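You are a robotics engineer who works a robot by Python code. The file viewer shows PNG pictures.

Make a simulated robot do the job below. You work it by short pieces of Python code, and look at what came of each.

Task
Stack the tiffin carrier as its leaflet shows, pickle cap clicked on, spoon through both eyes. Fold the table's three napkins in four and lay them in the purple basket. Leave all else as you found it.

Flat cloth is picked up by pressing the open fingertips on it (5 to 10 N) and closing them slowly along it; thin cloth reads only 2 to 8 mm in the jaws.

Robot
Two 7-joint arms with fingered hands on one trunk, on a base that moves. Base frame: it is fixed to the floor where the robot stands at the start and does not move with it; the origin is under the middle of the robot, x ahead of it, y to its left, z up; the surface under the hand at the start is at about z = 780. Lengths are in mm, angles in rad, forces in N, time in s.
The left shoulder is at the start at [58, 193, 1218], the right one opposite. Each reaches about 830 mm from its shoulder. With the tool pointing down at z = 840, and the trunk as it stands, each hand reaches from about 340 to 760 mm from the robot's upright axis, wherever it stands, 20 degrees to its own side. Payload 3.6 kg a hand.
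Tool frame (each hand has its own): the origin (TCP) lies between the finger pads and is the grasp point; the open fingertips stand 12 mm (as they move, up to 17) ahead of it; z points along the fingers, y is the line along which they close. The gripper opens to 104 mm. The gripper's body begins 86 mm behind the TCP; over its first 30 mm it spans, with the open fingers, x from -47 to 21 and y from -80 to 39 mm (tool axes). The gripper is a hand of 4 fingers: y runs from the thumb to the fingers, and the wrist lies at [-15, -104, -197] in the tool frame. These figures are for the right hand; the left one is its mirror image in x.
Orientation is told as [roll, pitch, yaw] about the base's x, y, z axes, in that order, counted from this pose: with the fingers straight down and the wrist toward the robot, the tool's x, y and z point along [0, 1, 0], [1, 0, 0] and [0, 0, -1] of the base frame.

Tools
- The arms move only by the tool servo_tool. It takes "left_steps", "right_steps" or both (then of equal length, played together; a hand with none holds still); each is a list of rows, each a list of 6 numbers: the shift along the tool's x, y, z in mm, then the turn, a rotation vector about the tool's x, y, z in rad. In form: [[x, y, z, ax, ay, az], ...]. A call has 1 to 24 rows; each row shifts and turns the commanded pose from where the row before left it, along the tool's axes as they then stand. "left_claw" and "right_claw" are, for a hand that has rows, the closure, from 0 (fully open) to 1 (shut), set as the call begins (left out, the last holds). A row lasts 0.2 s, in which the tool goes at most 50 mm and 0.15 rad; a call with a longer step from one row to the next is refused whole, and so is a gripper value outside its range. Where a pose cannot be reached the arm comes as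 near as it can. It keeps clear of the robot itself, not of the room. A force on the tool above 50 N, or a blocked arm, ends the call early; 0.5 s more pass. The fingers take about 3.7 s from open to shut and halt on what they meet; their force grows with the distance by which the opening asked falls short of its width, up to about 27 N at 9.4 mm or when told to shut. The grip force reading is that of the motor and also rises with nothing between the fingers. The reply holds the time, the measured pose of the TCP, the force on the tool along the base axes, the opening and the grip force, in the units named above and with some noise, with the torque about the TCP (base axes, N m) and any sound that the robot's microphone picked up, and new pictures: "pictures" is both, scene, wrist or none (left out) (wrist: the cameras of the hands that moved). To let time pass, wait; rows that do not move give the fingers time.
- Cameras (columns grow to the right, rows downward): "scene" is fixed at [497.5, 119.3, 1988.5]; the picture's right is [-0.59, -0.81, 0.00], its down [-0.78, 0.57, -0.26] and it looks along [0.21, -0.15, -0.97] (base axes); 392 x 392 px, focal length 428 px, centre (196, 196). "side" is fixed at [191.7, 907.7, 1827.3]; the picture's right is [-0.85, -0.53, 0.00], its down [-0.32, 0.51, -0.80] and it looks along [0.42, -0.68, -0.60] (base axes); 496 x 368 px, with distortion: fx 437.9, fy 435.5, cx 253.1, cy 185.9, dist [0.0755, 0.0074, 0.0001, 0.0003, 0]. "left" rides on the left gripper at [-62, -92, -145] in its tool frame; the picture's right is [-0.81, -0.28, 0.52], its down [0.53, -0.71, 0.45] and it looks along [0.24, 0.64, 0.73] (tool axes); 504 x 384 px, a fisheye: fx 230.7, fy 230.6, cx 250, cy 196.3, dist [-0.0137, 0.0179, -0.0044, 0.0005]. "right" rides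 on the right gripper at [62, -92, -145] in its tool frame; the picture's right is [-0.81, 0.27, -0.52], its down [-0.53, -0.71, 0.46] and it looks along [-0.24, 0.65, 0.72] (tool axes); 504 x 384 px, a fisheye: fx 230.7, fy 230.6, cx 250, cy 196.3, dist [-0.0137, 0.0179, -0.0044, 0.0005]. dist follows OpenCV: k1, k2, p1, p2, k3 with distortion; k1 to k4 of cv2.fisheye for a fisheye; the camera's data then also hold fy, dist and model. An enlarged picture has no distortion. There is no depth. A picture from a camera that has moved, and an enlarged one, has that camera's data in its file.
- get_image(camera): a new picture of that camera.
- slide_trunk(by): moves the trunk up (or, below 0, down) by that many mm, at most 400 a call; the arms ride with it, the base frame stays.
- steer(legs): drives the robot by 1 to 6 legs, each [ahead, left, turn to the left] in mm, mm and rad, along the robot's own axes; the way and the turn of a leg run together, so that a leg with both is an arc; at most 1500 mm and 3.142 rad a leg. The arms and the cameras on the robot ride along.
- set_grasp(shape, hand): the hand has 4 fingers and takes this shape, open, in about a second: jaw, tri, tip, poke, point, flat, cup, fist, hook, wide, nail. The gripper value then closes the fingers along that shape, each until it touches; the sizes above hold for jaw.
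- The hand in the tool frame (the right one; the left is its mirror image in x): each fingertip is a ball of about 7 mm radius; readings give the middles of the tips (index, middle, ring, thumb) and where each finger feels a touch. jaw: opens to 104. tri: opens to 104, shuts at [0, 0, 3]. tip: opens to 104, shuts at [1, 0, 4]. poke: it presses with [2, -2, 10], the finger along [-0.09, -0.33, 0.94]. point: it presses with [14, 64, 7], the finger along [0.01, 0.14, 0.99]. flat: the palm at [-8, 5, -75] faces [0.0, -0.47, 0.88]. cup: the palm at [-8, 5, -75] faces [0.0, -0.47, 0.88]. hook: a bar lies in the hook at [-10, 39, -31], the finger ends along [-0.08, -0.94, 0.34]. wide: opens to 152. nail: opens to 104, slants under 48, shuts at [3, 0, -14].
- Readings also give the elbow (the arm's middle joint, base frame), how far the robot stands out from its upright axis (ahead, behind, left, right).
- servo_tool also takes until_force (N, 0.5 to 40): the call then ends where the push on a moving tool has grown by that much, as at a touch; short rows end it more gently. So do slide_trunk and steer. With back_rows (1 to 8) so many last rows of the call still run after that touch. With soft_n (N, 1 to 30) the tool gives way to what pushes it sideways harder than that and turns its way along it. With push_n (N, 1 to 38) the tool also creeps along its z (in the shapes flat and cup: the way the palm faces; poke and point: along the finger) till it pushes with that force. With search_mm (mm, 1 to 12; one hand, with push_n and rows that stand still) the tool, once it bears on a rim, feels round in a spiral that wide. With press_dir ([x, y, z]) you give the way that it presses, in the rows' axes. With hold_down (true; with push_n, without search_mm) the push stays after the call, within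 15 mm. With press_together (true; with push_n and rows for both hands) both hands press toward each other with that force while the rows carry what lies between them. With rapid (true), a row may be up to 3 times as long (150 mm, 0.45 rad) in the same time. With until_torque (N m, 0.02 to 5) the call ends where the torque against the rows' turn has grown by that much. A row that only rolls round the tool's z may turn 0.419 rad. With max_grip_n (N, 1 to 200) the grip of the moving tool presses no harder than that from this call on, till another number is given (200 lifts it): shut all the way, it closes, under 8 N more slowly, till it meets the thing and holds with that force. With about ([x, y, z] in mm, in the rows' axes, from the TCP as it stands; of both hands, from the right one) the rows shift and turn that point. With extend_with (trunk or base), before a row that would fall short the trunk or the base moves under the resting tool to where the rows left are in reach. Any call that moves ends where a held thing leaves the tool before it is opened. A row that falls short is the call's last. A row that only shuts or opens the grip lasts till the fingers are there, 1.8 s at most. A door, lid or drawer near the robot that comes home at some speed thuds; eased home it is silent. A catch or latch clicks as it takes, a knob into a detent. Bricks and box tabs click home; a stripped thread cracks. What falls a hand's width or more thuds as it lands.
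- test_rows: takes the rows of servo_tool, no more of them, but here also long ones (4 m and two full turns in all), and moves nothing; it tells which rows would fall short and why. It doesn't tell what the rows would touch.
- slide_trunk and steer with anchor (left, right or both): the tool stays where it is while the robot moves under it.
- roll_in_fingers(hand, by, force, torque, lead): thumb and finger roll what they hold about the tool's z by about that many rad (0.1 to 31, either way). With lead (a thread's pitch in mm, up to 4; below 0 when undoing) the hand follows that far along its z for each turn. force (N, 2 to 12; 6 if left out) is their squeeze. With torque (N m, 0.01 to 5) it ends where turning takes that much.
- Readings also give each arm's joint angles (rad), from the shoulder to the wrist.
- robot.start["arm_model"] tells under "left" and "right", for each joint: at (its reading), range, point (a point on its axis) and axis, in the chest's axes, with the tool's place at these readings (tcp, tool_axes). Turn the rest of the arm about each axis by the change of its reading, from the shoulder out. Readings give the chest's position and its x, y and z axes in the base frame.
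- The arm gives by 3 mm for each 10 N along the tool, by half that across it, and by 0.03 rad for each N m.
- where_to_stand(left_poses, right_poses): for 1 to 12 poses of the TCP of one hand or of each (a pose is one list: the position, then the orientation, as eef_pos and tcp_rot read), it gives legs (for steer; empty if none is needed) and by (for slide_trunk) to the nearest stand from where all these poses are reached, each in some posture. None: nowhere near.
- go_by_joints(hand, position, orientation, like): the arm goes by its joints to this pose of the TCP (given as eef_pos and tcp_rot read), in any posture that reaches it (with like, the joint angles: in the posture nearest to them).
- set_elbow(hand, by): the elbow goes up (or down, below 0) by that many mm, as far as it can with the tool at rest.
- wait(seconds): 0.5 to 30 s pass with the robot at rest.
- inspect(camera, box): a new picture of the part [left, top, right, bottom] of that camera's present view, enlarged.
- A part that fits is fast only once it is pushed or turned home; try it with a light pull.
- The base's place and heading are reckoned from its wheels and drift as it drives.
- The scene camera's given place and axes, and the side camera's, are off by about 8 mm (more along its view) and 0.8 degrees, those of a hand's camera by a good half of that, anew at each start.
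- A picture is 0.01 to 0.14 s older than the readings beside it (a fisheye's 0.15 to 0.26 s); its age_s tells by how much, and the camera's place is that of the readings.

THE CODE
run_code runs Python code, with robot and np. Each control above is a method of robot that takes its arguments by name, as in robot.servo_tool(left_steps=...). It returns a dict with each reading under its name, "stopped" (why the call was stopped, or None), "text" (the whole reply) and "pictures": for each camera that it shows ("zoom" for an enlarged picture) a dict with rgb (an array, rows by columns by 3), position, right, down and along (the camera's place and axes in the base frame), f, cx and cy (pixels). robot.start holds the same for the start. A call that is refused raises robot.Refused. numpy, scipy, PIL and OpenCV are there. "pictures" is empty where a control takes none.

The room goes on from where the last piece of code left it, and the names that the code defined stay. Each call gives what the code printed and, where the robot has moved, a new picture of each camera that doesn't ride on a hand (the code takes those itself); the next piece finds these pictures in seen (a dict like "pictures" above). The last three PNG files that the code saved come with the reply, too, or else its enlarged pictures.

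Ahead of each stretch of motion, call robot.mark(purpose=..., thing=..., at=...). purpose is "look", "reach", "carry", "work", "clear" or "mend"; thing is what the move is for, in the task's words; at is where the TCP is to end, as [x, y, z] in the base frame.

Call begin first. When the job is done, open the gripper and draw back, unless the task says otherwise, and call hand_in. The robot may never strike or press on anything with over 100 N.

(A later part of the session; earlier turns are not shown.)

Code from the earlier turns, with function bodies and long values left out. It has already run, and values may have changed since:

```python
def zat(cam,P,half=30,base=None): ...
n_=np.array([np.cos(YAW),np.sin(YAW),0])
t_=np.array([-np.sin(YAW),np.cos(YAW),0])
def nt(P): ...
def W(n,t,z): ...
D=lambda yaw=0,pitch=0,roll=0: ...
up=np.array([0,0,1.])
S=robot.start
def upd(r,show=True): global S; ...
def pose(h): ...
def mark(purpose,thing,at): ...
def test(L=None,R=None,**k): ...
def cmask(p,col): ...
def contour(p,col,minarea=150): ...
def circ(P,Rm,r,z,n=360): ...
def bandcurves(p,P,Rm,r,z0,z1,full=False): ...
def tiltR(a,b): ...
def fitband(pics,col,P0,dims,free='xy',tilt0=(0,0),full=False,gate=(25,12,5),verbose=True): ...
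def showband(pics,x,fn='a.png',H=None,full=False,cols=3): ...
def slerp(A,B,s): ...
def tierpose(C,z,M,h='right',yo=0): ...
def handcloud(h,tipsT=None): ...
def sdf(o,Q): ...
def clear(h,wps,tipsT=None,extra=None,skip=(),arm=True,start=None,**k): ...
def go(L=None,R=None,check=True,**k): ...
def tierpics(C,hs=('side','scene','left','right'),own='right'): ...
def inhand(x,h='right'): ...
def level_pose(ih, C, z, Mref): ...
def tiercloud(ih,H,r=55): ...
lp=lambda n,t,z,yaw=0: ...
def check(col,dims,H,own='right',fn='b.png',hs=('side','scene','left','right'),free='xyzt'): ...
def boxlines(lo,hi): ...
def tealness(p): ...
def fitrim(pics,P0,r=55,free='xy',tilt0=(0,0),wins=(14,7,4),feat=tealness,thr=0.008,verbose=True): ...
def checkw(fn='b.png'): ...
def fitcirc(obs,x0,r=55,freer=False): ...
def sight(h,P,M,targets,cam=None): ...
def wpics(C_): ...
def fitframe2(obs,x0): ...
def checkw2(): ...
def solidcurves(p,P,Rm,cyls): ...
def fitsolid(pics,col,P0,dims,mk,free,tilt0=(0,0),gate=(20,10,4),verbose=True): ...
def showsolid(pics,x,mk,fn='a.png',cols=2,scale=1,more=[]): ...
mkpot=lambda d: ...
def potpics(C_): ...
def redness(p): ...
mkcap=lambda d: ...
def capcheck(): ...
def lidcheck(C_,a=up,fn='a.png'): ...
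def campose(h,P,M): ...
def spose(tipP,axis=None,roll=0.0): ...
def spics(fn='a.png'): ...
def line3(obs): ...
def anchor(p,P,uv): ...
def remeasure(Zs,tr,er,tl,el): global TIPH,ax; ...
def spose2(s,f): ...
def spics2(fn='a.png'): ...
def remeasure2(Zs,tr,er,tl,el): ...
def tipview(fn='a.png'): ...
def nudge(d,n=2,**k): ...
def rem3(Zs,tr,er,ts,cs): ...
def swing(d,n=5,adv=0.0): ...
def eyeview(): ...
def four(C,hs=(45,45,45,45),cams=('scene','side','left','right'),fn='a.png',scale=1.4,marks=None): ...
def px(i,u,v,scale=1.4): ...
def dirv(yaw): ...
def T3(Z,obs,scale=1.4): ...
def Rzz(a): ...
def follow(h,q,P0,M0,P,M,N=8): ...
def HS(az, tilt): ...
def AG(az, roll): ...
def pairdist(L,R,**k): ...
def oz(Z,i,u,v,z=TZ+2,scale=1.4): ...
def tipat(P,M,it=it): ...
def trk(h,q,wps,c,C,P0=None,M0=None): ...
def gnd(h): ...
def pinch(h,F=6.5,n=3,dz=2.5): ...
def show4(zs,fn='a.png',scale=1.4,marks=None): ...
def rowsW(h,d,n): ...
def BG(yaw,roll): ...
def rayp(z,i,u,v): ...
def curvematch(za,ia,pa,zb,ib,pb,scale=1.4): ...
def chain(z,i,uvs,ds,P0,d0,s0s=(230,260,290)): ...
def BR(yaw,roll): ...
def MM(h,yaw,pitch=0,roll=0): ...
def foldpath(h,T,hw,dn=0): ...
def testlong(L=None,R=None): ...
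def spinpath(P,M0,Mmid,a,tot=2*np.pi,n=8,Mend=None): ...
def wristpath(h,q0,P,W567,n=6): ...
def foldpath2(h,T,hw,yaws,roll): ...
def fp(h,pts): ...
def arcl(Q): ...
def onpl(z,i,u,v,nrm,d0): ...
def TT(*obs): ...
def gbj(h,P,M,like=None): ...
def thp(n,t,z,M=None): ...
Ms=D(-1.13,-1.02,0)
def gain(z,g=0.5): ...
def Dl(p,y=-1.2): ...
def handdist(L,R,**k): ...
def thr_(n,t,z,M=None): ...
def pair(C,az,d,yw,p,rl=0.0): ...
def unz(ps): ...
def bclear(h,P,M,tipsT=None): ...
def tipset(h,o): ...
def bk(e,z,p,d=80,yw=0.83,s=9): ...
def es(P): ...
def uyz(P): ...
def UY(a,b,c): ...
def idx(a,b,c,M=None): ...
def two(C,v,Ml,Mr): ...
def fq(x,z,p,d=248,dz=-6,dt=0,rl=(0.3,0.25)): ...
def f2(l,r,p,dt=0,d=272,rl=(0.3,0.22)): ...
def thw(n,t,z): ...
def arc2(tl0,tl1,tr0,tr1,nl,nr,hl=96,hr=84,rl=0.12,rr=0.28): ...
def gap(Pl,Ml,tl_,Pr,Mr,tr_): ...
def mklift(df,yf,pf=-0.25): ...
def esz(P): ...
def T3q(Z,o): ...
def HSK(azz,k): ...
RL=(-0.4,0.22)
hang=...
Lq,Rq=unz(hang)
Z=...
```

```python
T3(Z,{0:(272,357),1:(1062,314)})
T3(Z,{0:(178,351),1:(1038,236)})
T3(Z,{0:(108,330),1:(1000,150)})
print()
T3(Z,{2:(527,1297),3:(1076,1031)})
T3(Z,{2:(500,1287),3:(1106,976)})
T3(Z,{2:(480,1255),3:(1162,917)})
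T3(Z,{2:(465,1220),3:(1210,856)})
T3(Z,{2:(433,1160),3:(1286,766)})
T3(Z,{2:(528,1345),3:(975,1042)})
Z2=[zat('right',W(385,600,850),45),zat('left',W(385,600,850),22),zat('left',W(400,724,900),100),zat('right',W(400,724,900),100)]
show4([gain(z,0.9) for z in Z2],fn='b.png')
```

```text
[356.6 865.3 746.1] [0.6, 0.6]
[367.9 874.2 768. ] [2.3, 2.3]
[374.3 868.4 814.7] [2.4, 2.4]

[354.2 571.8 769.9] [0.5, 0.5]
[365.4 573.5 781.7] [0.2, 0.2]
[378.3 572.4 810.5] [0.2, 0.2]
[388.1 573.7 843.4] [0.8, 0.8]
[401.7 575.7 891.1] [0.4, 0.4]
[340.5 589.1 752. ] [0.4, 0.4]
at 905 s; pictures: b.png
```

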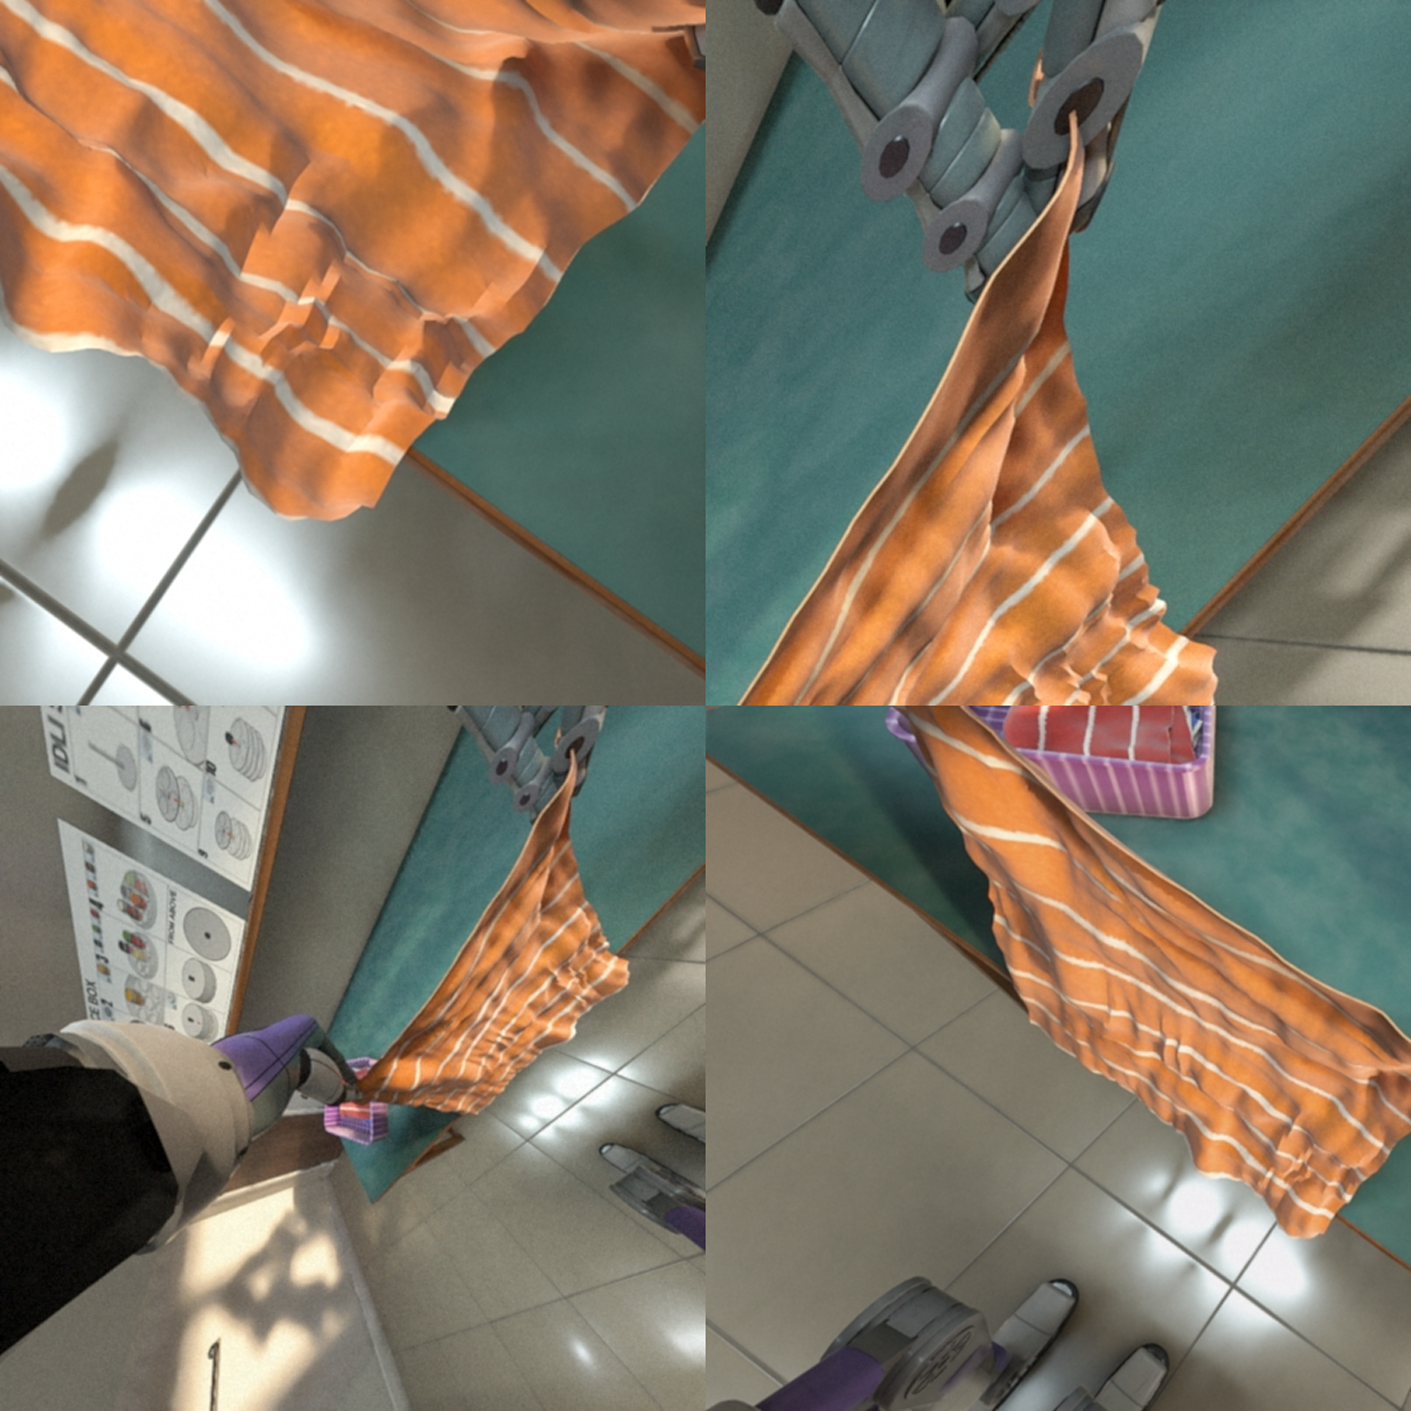

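```python
Lx=[(68,262),(108,236),(138,198),(174,153),(206,122),(150,136),(56,94),(8,50)]
Rx=[(64,236),(100,210),(128,173),(160,132),(190,101),(145,114),(64,78),(24,44)]
ps=[0.08,0.05,0.05,0.05,0.05,-0.1,-0.35,-0.48]
ds=[263,262,262,262,262,263,264,264]
fold=[f2(l,r,p,d=d,rl=RL) for l,r,p,d in zip(Lx,Rx,ps,ds)]
last=f2((-18,24),(2,22),-0.55,d=264,rl=RL)
Lq,Rq=unz(fold+[last])
pairdist(Lq,Rq); handdist(Lq,Rq); test(L=Lq,R=Rq); clear('left',Lq); clear('right',Rq)
```

```text
[264, 263, 263, 263, 263, 263, 263, 263, 263, 264, 264, 264, 264, 264]
hand gap [117, 117, 117, 117, 117, 118, 121, 128, 134, 139, 143, 146, 149, 150]
14 rows every row is in reach
left fingertips at the last pose, as now bent (base frame): [[494.0, 787.0, 801.0], [453.0, 789.0, 850.0], [450.0, 803.0, 860.0], [485.0, 795.0, 796.0]]
right fingertips at the last pose, as now bent (base frame): [[467.0, 529.0, 800.0], [435.0, 503.0, 846.0], [433.0, 486.0, 848.0], [463.0, 521.0, 795.0]]
left 14 rows; clearances {'table': (16, 13, 0)} max q4 2.34 ikerr 0.0
right 13 rows; clearances {'table': (7, 12, 24)} max q4 2.35 ikerr 0.0
at 905 s; pictures: scene, side
```

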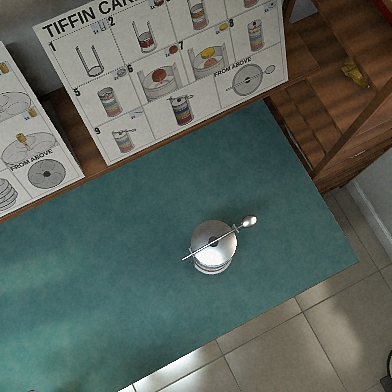

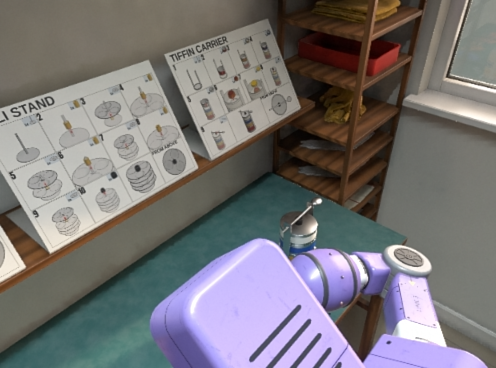

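```python
Lq,Rq=unz(fold[:5])
mark('work','orange napkin',last[1][0])
go(L=Lq,R=Rq,v=13)
print(S['right_fingertips'],S['left_fingertips'])
Z=[zat('left',W(430,840,780),60),zat('right',W(430,840,780),45),zat('left',W(430,600,780),45),zat('right',W(430,600,780),60)]
show4([gain(z,0.9) for z in Z],marks=[W(372.5,t0,778.5) for t0 in range(540,900,20)])
```

```text
left nt [578.7 856.2 900.4] rpy [0.405, 0.052, -0.245] F [-0.9 -0.9  0.2] T [0.06, -0.11, 0.03] open 0.0 g 14.9 q [2.11, 0.43, -2.15, 1.72, 0.83, -1.13, 1.24] el [ 378.9 1039.3 1240. ]
right nt [563.3 592.7 880. ] rpy [0.225, 0.047, 0.198] F [0.2 0.  0.4] T [-0.02, 0.07, 0.02] open 0.0 g 15.7 q [1.31, 0.85, -1.11, 1.73, 0.94, -0.96, 0.72] el [ 259.4  331.5 1087. ]
t 909.0 stopped: None [("left joints allow a turn about the tool's z of", [2.094, -2.094]), ("right joints allow a turn about the tool's z of", [2.618, -1.92])]
[[2.7, 1.0, 3.4], [-9.0, -3.1, -57.5], [-26.1, -3.6, -65.0], [-5.3, -4.2, 2.7]] [[-2.0, 4.3, 3.7], [8.6, -4.3, -58.8], [25.6, -4.8, -65.6], [2.1, -7.7, 3.9]]
at 909 s; pictures: scene, side, a.png
```

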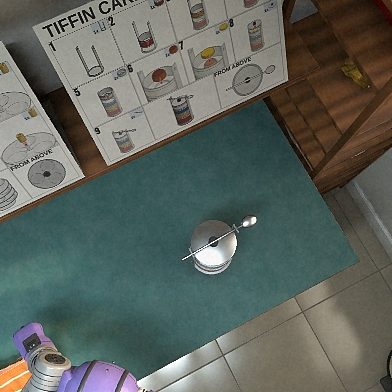

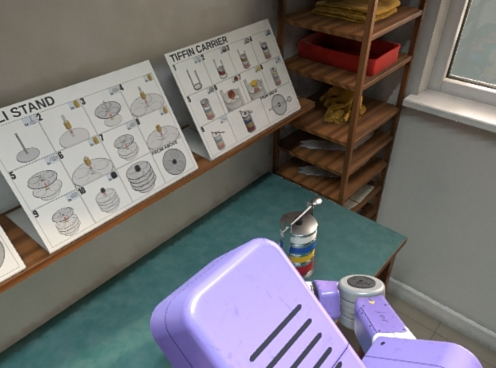

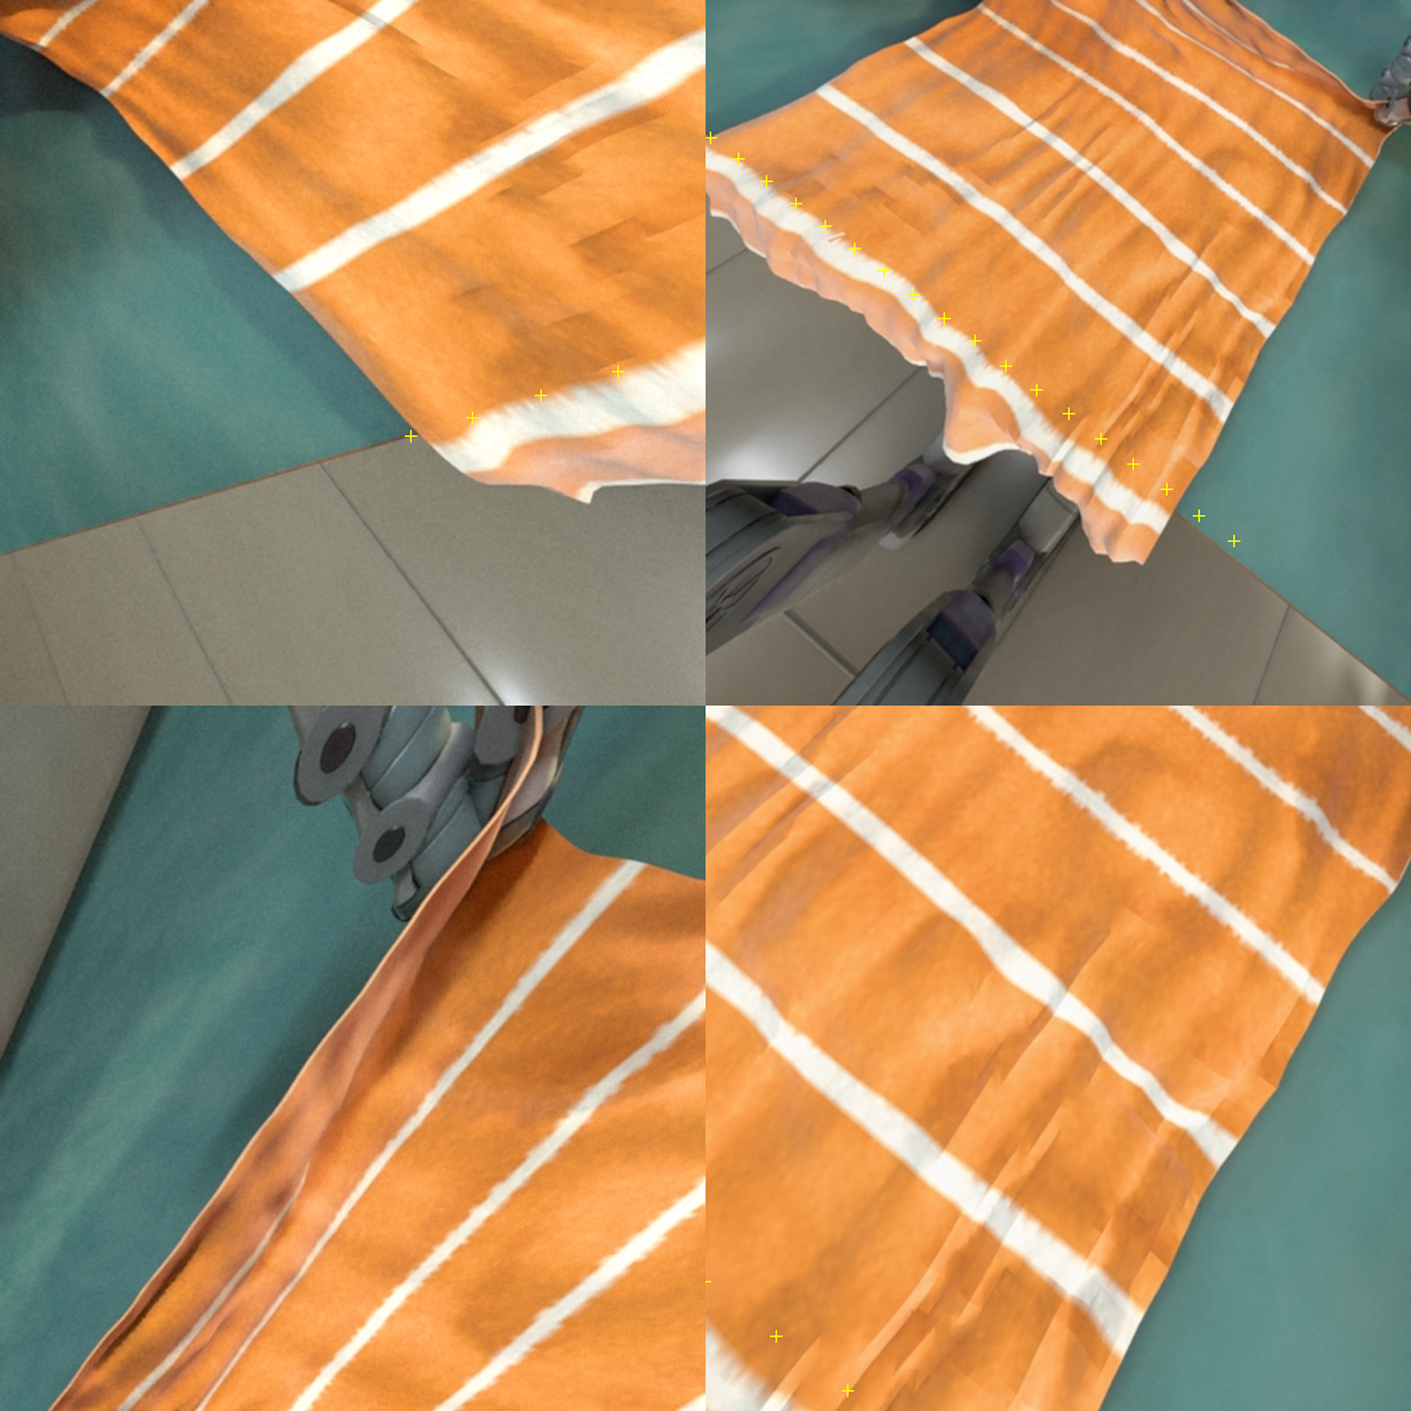

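```python
for u_,v_ in [(1165,522),(1228,412),(1272,332),(1314,260),(820,92),(908,43),(983,5)]: print(nt(oz(Z,1,u_,v_,780)))
for u_,v_ in [(450,457),(283,282),(176,172),(106,95)]: print(nt(oz(Z,0,u_,v_,780)))
T3(Z,{0:(283,282),1:(820,92)});T3(Z,{0:(176,172),1:(908,43)});T3(Z,{0:(106,95),1:(983,5)})
print(nt(pose('left')[0]),nt(pose('right')[0]))
```

```text
[365.9 573.  780. ]
[403.7 571.6 780. ]
[439.1 571.3 780. ]
[480.7 569.5 780. ]
[408.  874.1 780. ]
[448.4 878.8 780. ]
[490.6 880.7 780. ]
[367.9 873.9 780. ]
[410.8 875.8 780. ]
[451.7 878.2 780. ]
[489.9 878.5 780. ]
[408.6 877.7 776.2] [1.4, 1.4]
[450.1 877.6 781.3] [1.6, 1.6]
[489.8 876.6 784. ] [0.4, 0.4]
[578.7 856.2 900.4] [563.3 592.7 880. ]
at 909 s; pictures: none, as the robot has not moved
```

```python
bk2=[f2((150,136),(145,114),-0.1,d=263,rl=RL),f2((56,94),(62,78),-0.35,d=264,rl=RL),f2((6,50),(14,44),-0.48,d=264,rl=RL),f2((-6,34),(2,32),-0.53,d=264,rl=RL)]
Lq,Rq=unz(bk2)
go(L=Lq,R=Rq,v=13)
print(S['right_fingertips'],S['left_fingertips'])
Z=[zat('left',W(390,850,785),80),zat('right',W(400,840,785),45),zat('left',W(400,600,785),45),zat('right',W(390,590,785),80)]
show4([gain(z,0.9) for z in Z])
```

```text
left nt [365.7 855.9 812.5] rpy [0.396, -0.529, -0.252] F [-0.6  0.1 -0.1] T [-0.05, -0.06, -0.06] open 0.0 g 14.5 q [1.18, 0.66, -2.07, 2.2, -0.7, -1.84, 1.58] el [ 257.9 1103.9 1018. ]
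right nt [374.1 592.4 810.6] rpy [0.218, -0.529, 0.202] F [0.1 0.2 0.2] T [-0.04, 0.03, -0.01] open 0.0 g 14.7 q [0.16, 1.06, -0.78, 2.19, -0.95, -0.57, 1.86] el [  53.5  288.2 1047. ]
t 913.7 stopped: None [("left joints allow a turn about the tool's z of", [4.887, -1.745]), ("right joints allow a turn about the tool's z of", [2.269, -0.698])]
[[2.7, -0.4, 3.0], [-9.0, -3.1, -57.5], [-26.1, -3.6, -65.0], [-5.3, -4.2, 2.7]] [[-2.0, 4.3, 3.7], [8.6, -4.3, -58.8], [25.6, -4.8, -65.6], [2.1, -7.7, 3.9]]
at 914 s; pictures: scene, side, a.png
```

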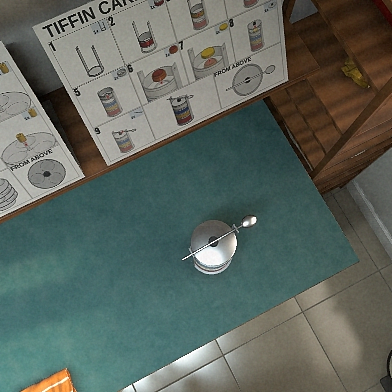

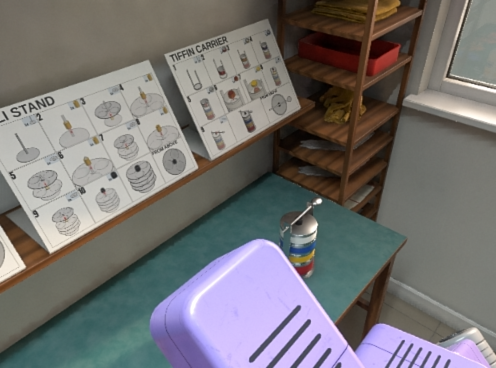

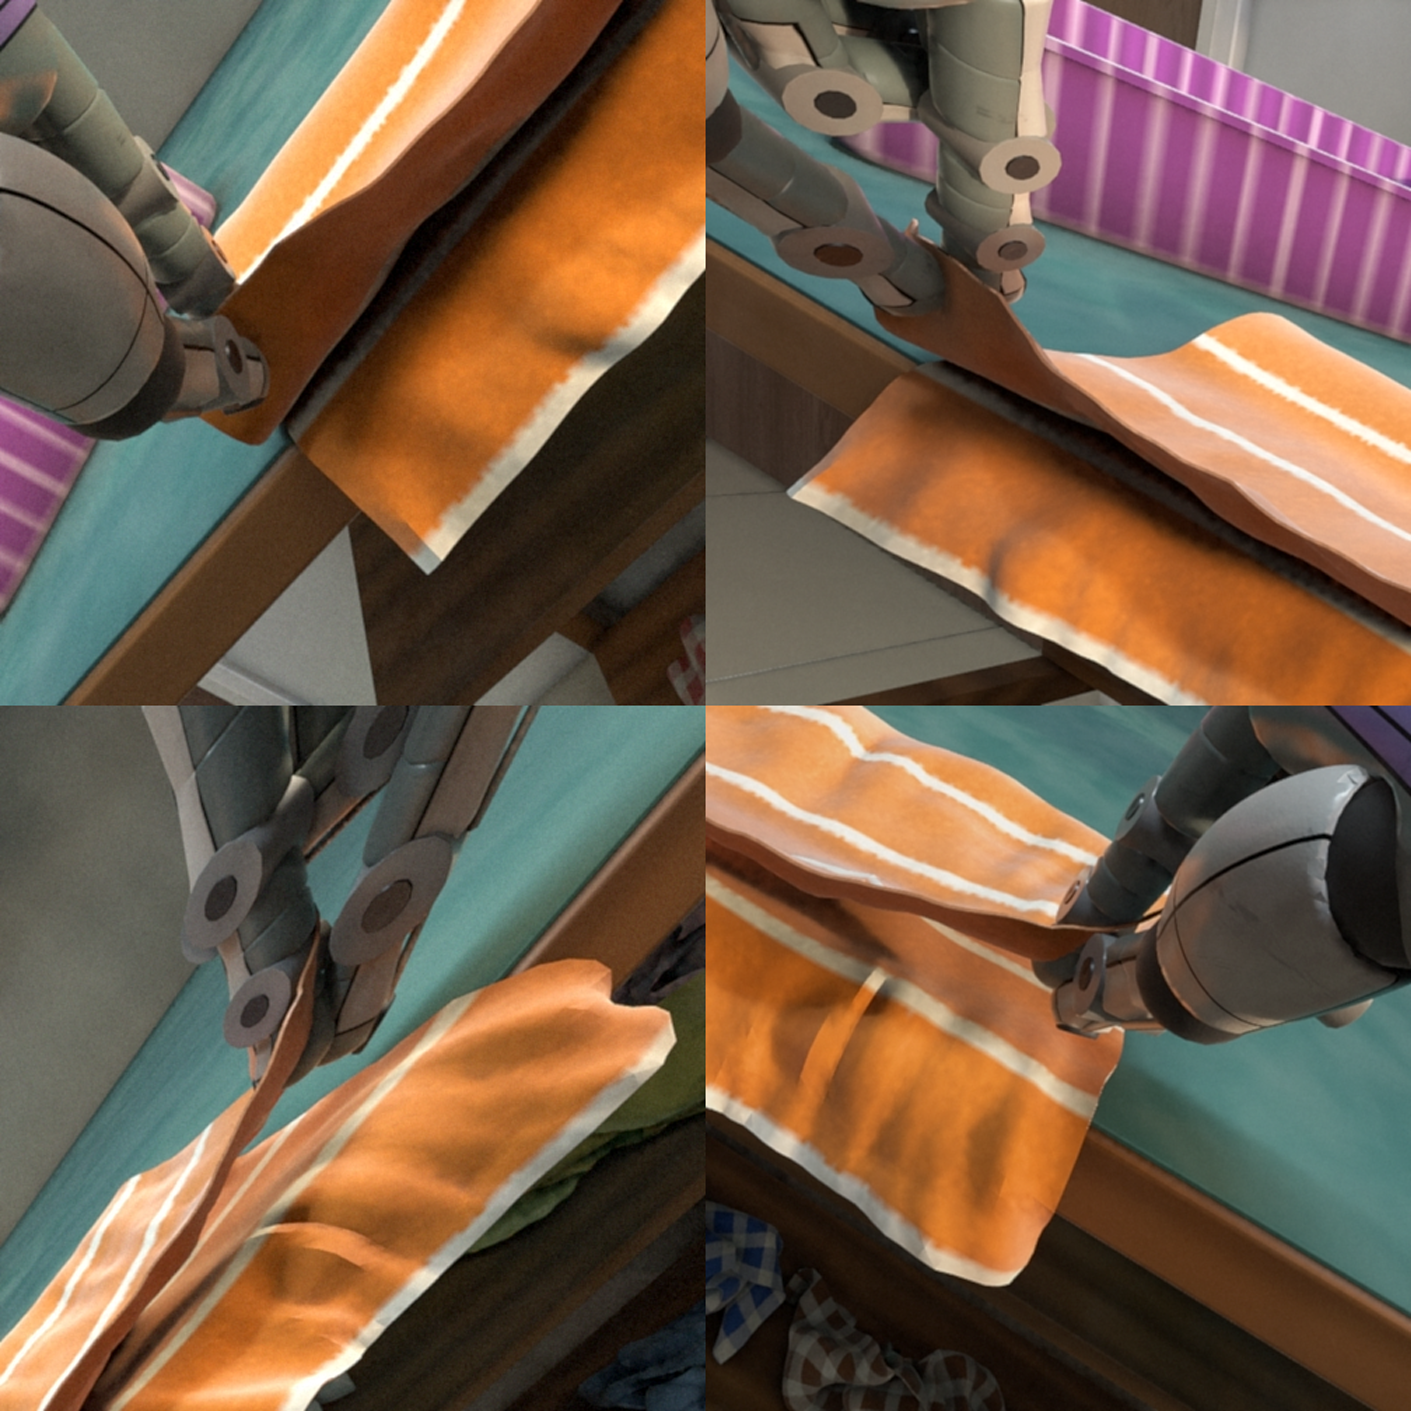

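```python
T3(Z,{0:(430,573),1:(790,494)})
T3(Z,{2:(130,1183),3:(1095,858)}) 
o=curvematch(Z[0],0,[(300,222),(350,150),(420,55)],Z[1],1,[(1198,338),(1250,370),(1320,405),(1410,450)])
o=curvematch(Z[0],0,[(300,222),(350,150),(420,55)],Z[1],1,[(1085,355),(1150,390),(1230,435),(1320,485),(1410,540)])
print('edge');o=curvematch(Z[0],0,[(280,243),(360,192),(440,130),(540,60)],Z[1],1,[(945,250),(1000,300),(1050,355),(1120,415),(1220,470),(1300,525),(1410,590)])
Z2=[zat('scene',W(450,590,785),30),zat('left',W(440,724,790),90),zat('right',W(440,724,790),90)]
show4([gain(z,0.9) for z in Z2],fn='b.png')
```

```text
[344.9 869.2 746.8] [0.1, 0.1]
[425.5 600.7 813.1] [0.1, 0.1]
(300, 222) -> (1293, 392) [460. 853. 784.] 0.0
(350, 150) -> (1354, 422) [456. 823. 787.] 0.0
(420, 55) -> (1410, 450) [440. 787. 794.] 1.1
(300, 222) -> (1085, 355) [375. 828. 807.] 3.0
(350, 150) -> (1085, 355) [358. 805. 815.] 1.5
(420, 55) -> (1096, 361) [344. 782. 821.] 0.0
edge
(280, 243) -> (994, 295) [356. 828. 816.] 0.0
(360, 192) -> (1050, 355) [355. 811. 810.] 0.0
(440, 130) -> (1118, 413) [357. 792. 805.] 0.1
(540, 60) -> (1281, 512) [381. 770. 788.] 0.1
at 914 s; pictures: b.png
```

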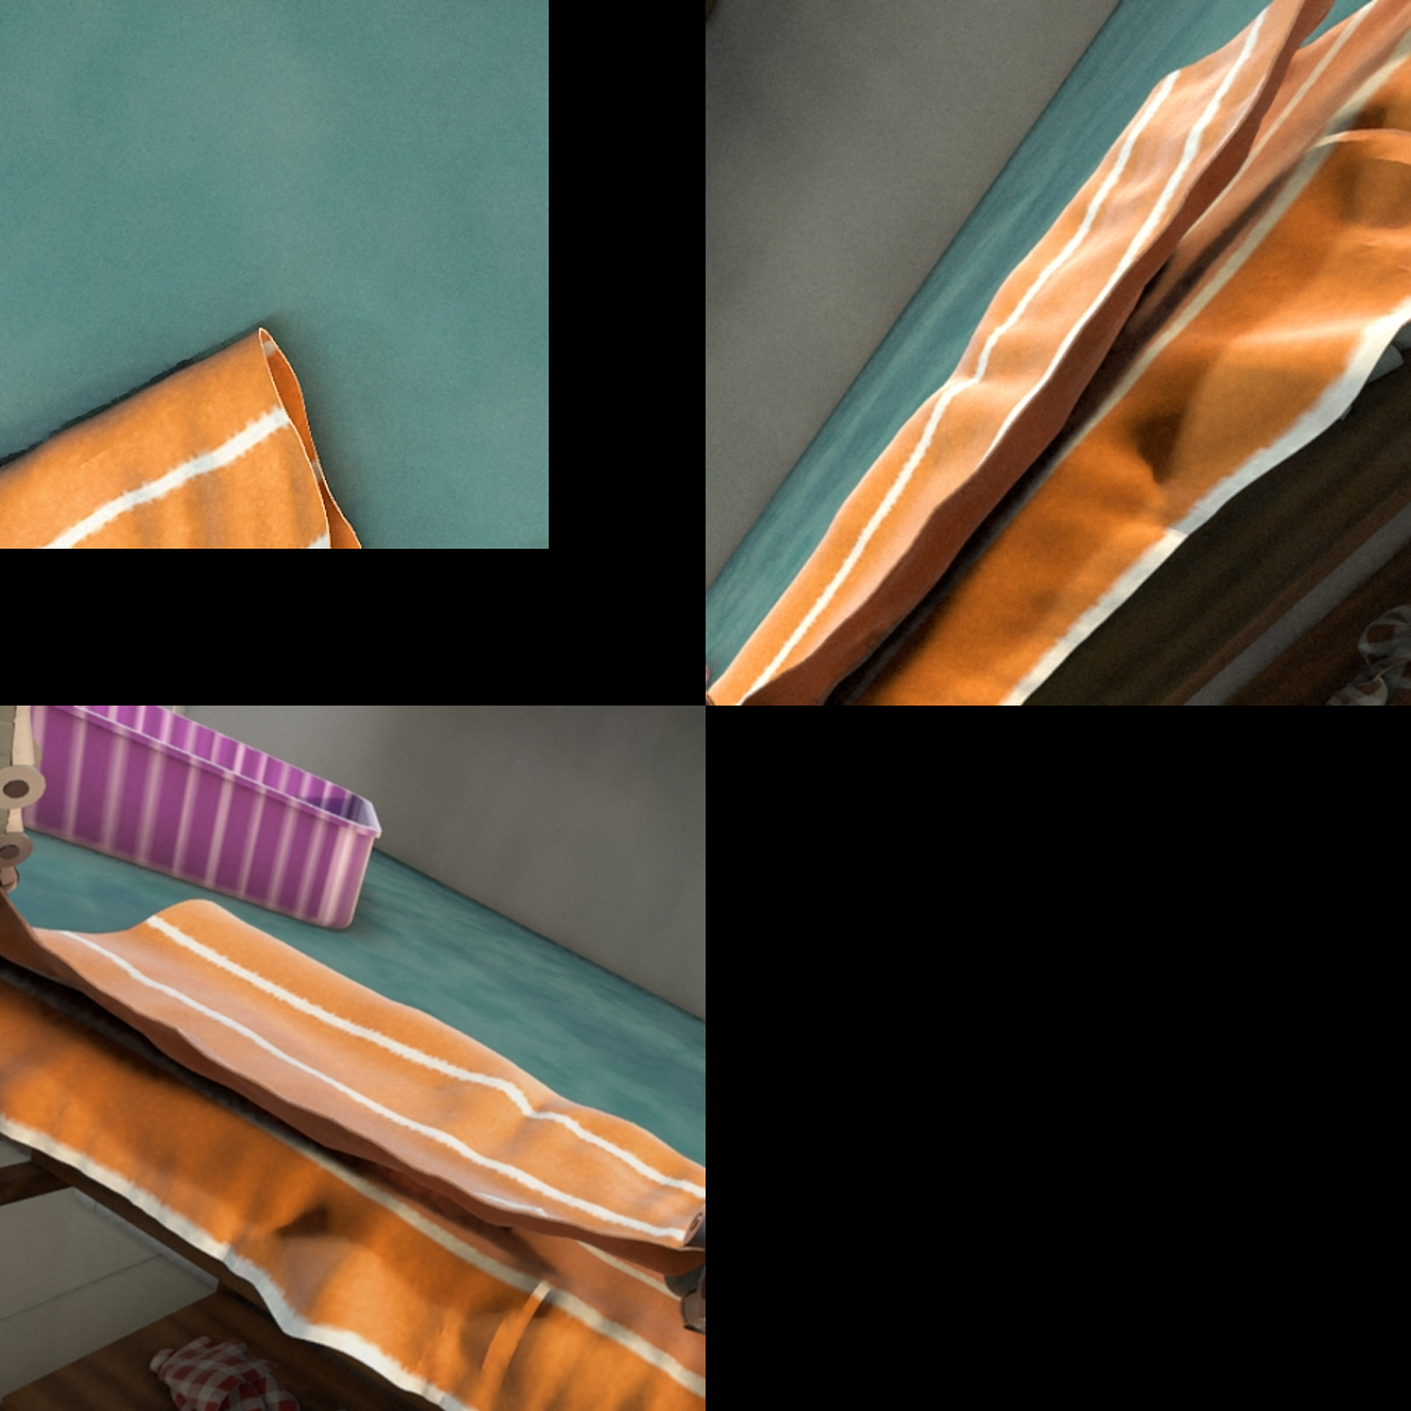

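```python
last=f2((-13,24),(-11,22),-0.57,d=264,rl=RL)
go(L=[last[0]],R=[last[1]],v=6)
def show_path(ps):
    for p in ps:
        print(nt(p[0]),np.round(p[1].T@np.column_stack([n_,t_,up]),2).tolist())
a2=arc2(850,610,837,620,350,465)
print(type(a2),len(a2),len(a2[0]))
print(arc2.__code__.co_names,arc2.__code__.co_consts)
try:
    Lq,Rq=a2 if len(a2)==2 else unz(a2)
    show_path(Lq); show_path(Rq)
except Exception as e: print(e)
print(np.round(Ms.T@np.column_stack([n_,t_,up]),2))
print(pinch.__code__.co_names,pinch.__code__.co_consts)
Z2=[zat('scene',W(450,590,785),30),zat('right',W(390,590,785),80)]
show4([gain(z,0.9) for z in Z2],fn='b.png')
```

```text
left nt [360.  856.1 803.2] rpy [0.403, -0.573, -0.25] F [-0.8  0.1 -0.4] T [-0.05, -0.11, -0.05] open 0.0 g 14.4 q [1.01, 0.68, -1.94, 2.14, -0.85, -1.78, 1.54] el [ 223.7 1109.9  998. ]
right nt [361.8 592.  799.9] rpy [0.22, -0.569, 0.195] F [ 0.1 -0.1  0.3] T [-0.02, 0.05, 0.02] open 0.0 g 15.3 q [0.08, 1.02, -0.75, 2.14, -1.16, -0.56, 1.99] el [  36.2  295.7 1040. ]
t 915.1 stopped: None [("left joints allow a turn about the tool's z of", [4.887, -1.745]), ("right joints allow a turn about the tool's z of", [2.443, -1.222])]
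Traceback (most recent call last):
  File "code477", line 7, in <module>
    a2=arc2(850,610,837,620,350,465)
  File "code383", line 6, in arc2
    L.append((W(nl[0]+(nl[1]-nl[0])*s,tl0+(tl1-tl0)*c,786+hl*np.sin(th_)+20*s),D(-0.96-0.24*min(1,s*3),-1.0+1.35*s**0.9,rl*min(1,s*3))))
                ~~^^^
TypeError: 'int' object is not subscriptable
at 915 s; pictures: scene, side
```

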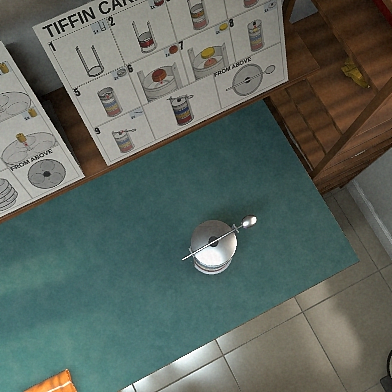

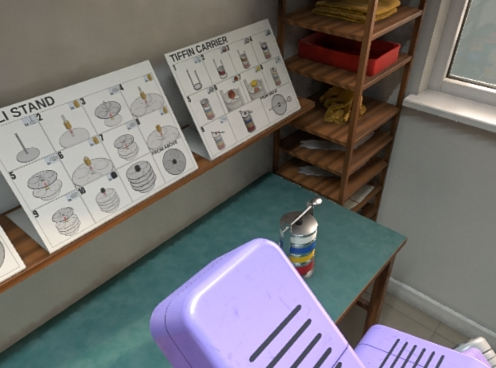

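```python
a2=arc2(850,610,837,620,(350,352),(465,465))
print(type(a2),len(a2),len(a2[0]))
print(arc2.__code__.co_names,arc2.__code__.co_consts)
Lq,Rq=a2 if len(a2)==2 else unz(a2)
show_path(Lq); show_path(Rq)
print(np.round(Ms.T@np.column_stack([n_,t_,up]),2))
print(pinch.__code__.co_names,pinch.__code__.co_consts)
Z2=[zat('scene',W(450,590,785),30),zat('right',W(390,590,785),80),zat('right',W(400,840,785),45),zat('left',W(400,600,785),45)]
show4([gain(z,0.9) for z in Z2],fn='b.png')
print(S['right_fingertips'])
```

```text
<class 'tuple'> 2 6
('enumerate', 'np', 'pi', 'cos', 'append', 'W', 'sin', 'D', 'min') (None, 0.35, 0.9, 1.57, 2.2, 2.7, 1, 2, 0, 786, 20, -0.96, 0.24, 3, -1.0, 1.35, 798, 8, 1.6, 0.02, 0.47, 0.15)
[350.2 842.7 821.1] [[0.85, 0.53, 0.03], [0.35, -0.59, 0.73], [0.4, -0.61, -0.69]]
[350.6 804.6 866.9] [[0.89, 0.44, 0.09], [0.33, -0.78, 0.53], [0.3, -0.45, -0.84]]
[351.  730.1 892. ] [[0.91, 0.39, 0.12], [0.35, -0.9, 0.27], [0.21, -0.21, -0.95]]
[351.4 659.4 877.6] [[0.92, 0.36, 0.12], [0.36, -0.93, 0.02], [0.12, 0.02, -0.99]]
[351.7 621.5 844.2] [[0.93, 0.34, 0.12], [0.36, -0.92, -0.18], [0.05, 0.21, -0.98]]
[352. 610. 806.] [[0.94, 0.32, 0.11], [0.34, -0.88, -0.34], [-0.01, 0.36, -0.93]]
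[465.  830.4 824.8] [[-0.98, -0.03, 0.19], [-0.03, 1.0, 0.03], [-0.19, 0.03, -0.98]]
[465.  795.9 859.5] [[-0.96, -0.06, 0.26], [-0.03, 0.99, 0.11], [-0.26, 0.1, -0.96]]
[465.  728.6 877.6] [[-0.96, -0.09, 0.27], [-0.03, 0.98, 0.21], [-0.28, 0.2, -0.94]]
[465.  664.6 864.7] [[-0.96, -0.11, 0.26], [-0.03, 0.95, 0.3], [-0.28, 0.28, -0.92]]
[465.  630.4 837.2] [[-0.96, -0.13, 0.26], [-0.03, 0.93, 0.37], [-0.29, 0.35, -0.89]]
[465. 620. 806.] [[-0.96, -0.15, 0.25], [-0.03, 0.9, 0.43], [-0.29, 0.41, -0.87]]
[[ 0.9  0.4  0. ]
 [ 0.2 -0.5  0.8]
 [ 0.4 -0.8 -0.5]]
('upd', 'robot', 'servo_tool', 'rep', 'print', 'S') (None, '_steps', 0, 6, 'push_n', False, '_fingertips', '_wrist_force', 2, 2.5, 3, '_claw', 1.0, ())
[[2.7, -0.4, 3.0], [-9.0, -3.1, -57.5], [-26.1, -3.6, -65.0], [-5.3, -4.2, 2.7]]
at 915 s; pictures: b.png
```

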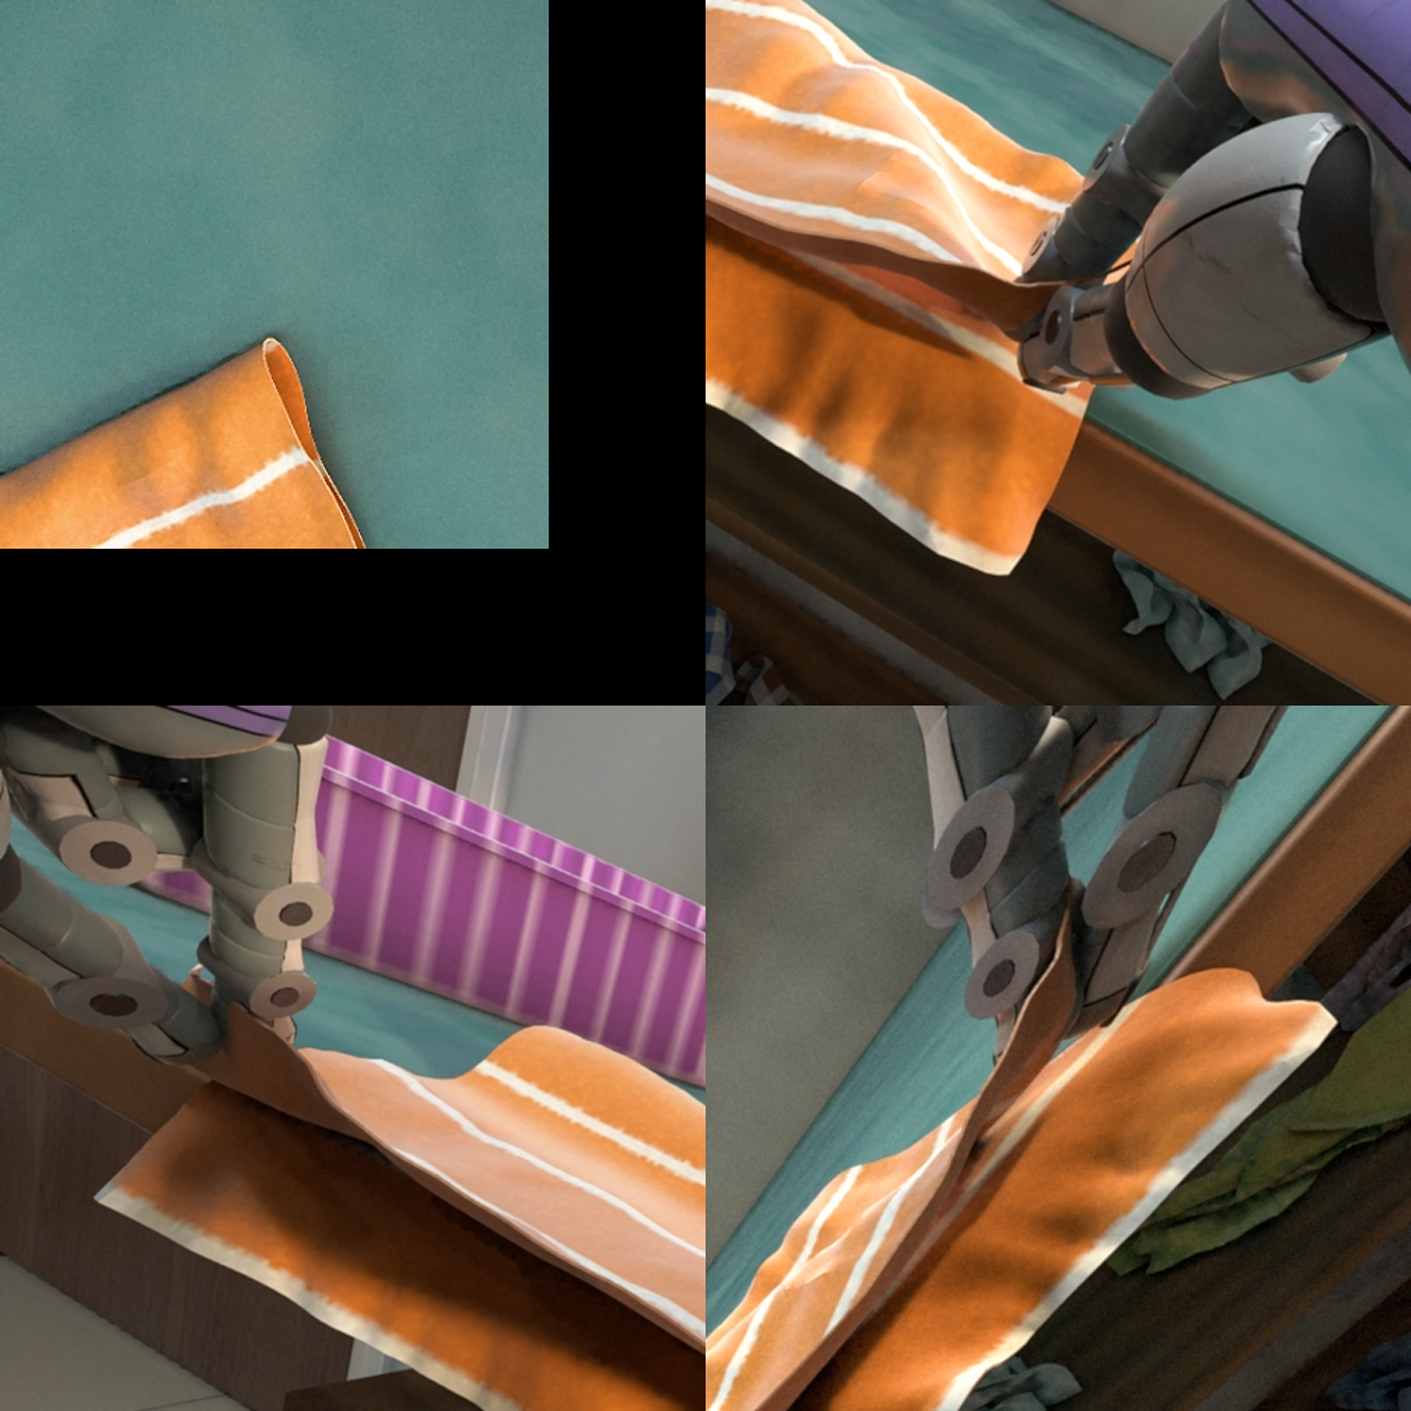

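```python
pl,pr=pose('left'),pose('right')
M2=D(-0.96,-1.0)
thM=np.array([1,-48,2.7])
Lq=[(pl[0]+W(-22,0,0)-W(0,0,0),pl[1]),(W(312,866,806),slerp(pl[1],M2,0.15)),(W(312,905,808),slerp(pl[1],M2,0.5)),(W(335,925,796),slerp(pl[1],M2,0.85)),(W(360,935,738)-M2@thM,M2)]
MR=D(1.6,0.025,0.15)
Rq=[(pr[0]+W(-22,0,0)-W(0,0,0),pr[1]),(W(315,592,812),pr[1]),(W(335,625,865),slerp(pr[1],MR,0.3)),(W(400,720,880),slerp(pr[1],MR,0.7)),(W(465,815,850),MR)]
print(nt(Lq[-1][0]))
handdist(Lq,Rq); test(L=Lq,R=Rq); clear('left',Lq,tipsT=tipset('left',82)); clear('right',Rq,tipsT=tipset('right',34))
```

```text
[372.8 915.  779.8]
hand gap [148, 163, 188, 219, 226, 226, 222, 215, 207, 198, 189, 178, 164, 146, 122, 114]
16 rows every row is in reach
left fingertips at the last pose, as now bent (base frame): [[517.0, 838.0, 781.0], [501.0, 894.0, 809.0], [514.0, 907.0, 811.0], [518.0, 846.0, 771.0]]
right fingertips at the last pose, as now bent (base frame): [[586.0, 731.0, 849.0], [607.0, 726.0, 907.0], [623.0, 723.0, 912.0], [595.0, 725.0, 847.0]]
left 12 rows; clearances {'table': (9, 11, 24)} max q4 2.21 ikerr 0.1
right 16 rows; clearances {'table': (21, 0, 0)} max q4 2.42 ikerr 0.0
at 915 s; pictures: scene, side
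```

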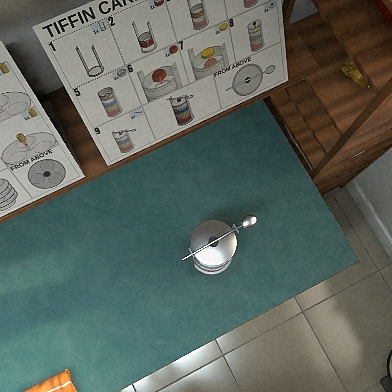

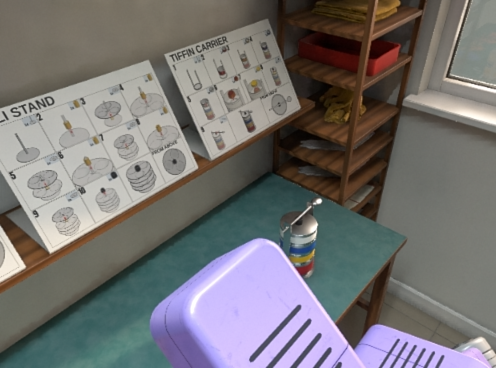

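```python
print(bclear('left',*Lq[-1],tipsT=tipset('left',82)))
mark('clear','orange napkin',Rq[1][0])
r=robot.servo_tool(left_steps=[[0]*6]*4,right_steps=[[0]*6]*4,left_claw=1-24/104,right_claw=1-24/104); upd(r,show=False)
go(L=Lq[:2],R=Rq[:2],v=10)
Z=[zat('left',W(370,850,775),70),zat('right',W(380,840,780),45),zat('left',W(380,600,780),45),zat('right',W(370,590,775),70)]
show4([gain(z,0.9) for z in Z])
```

```text
(87, 42)
left nt [312.  866.4 805.7] rpy [0.332, -0.621, -0.353] F [-0.6  0.3 -0.4] T [-0.08, -0.09, -0.06] open 25.8 g 0.1 q [0.86, 0.85, -1.96, 2.21, -1.12, -1.61, 1.6] el [ 175.9 1151.2 1010.1]
right nt [315.  591.9 812.4] rpy [0.22, -0.571, 0.193] F [ 0.1 -0.1  0.3] T [0.0, 0.04, 0.0] open 25.5 g 0.1 q [-0.08, 1.08, -0.74, 2.24, -1.29, -0.66, 2.05] el [  16.5  285.7 1063. ]
t 918.5 stopped: None [("left joints allow a turn about the tool's z of", [4.538, -2.269]), ("right joints allow a turn about the tool's z of", [2.269, -1.222])]
at 919 s; pictures: scene, side, a.png
```

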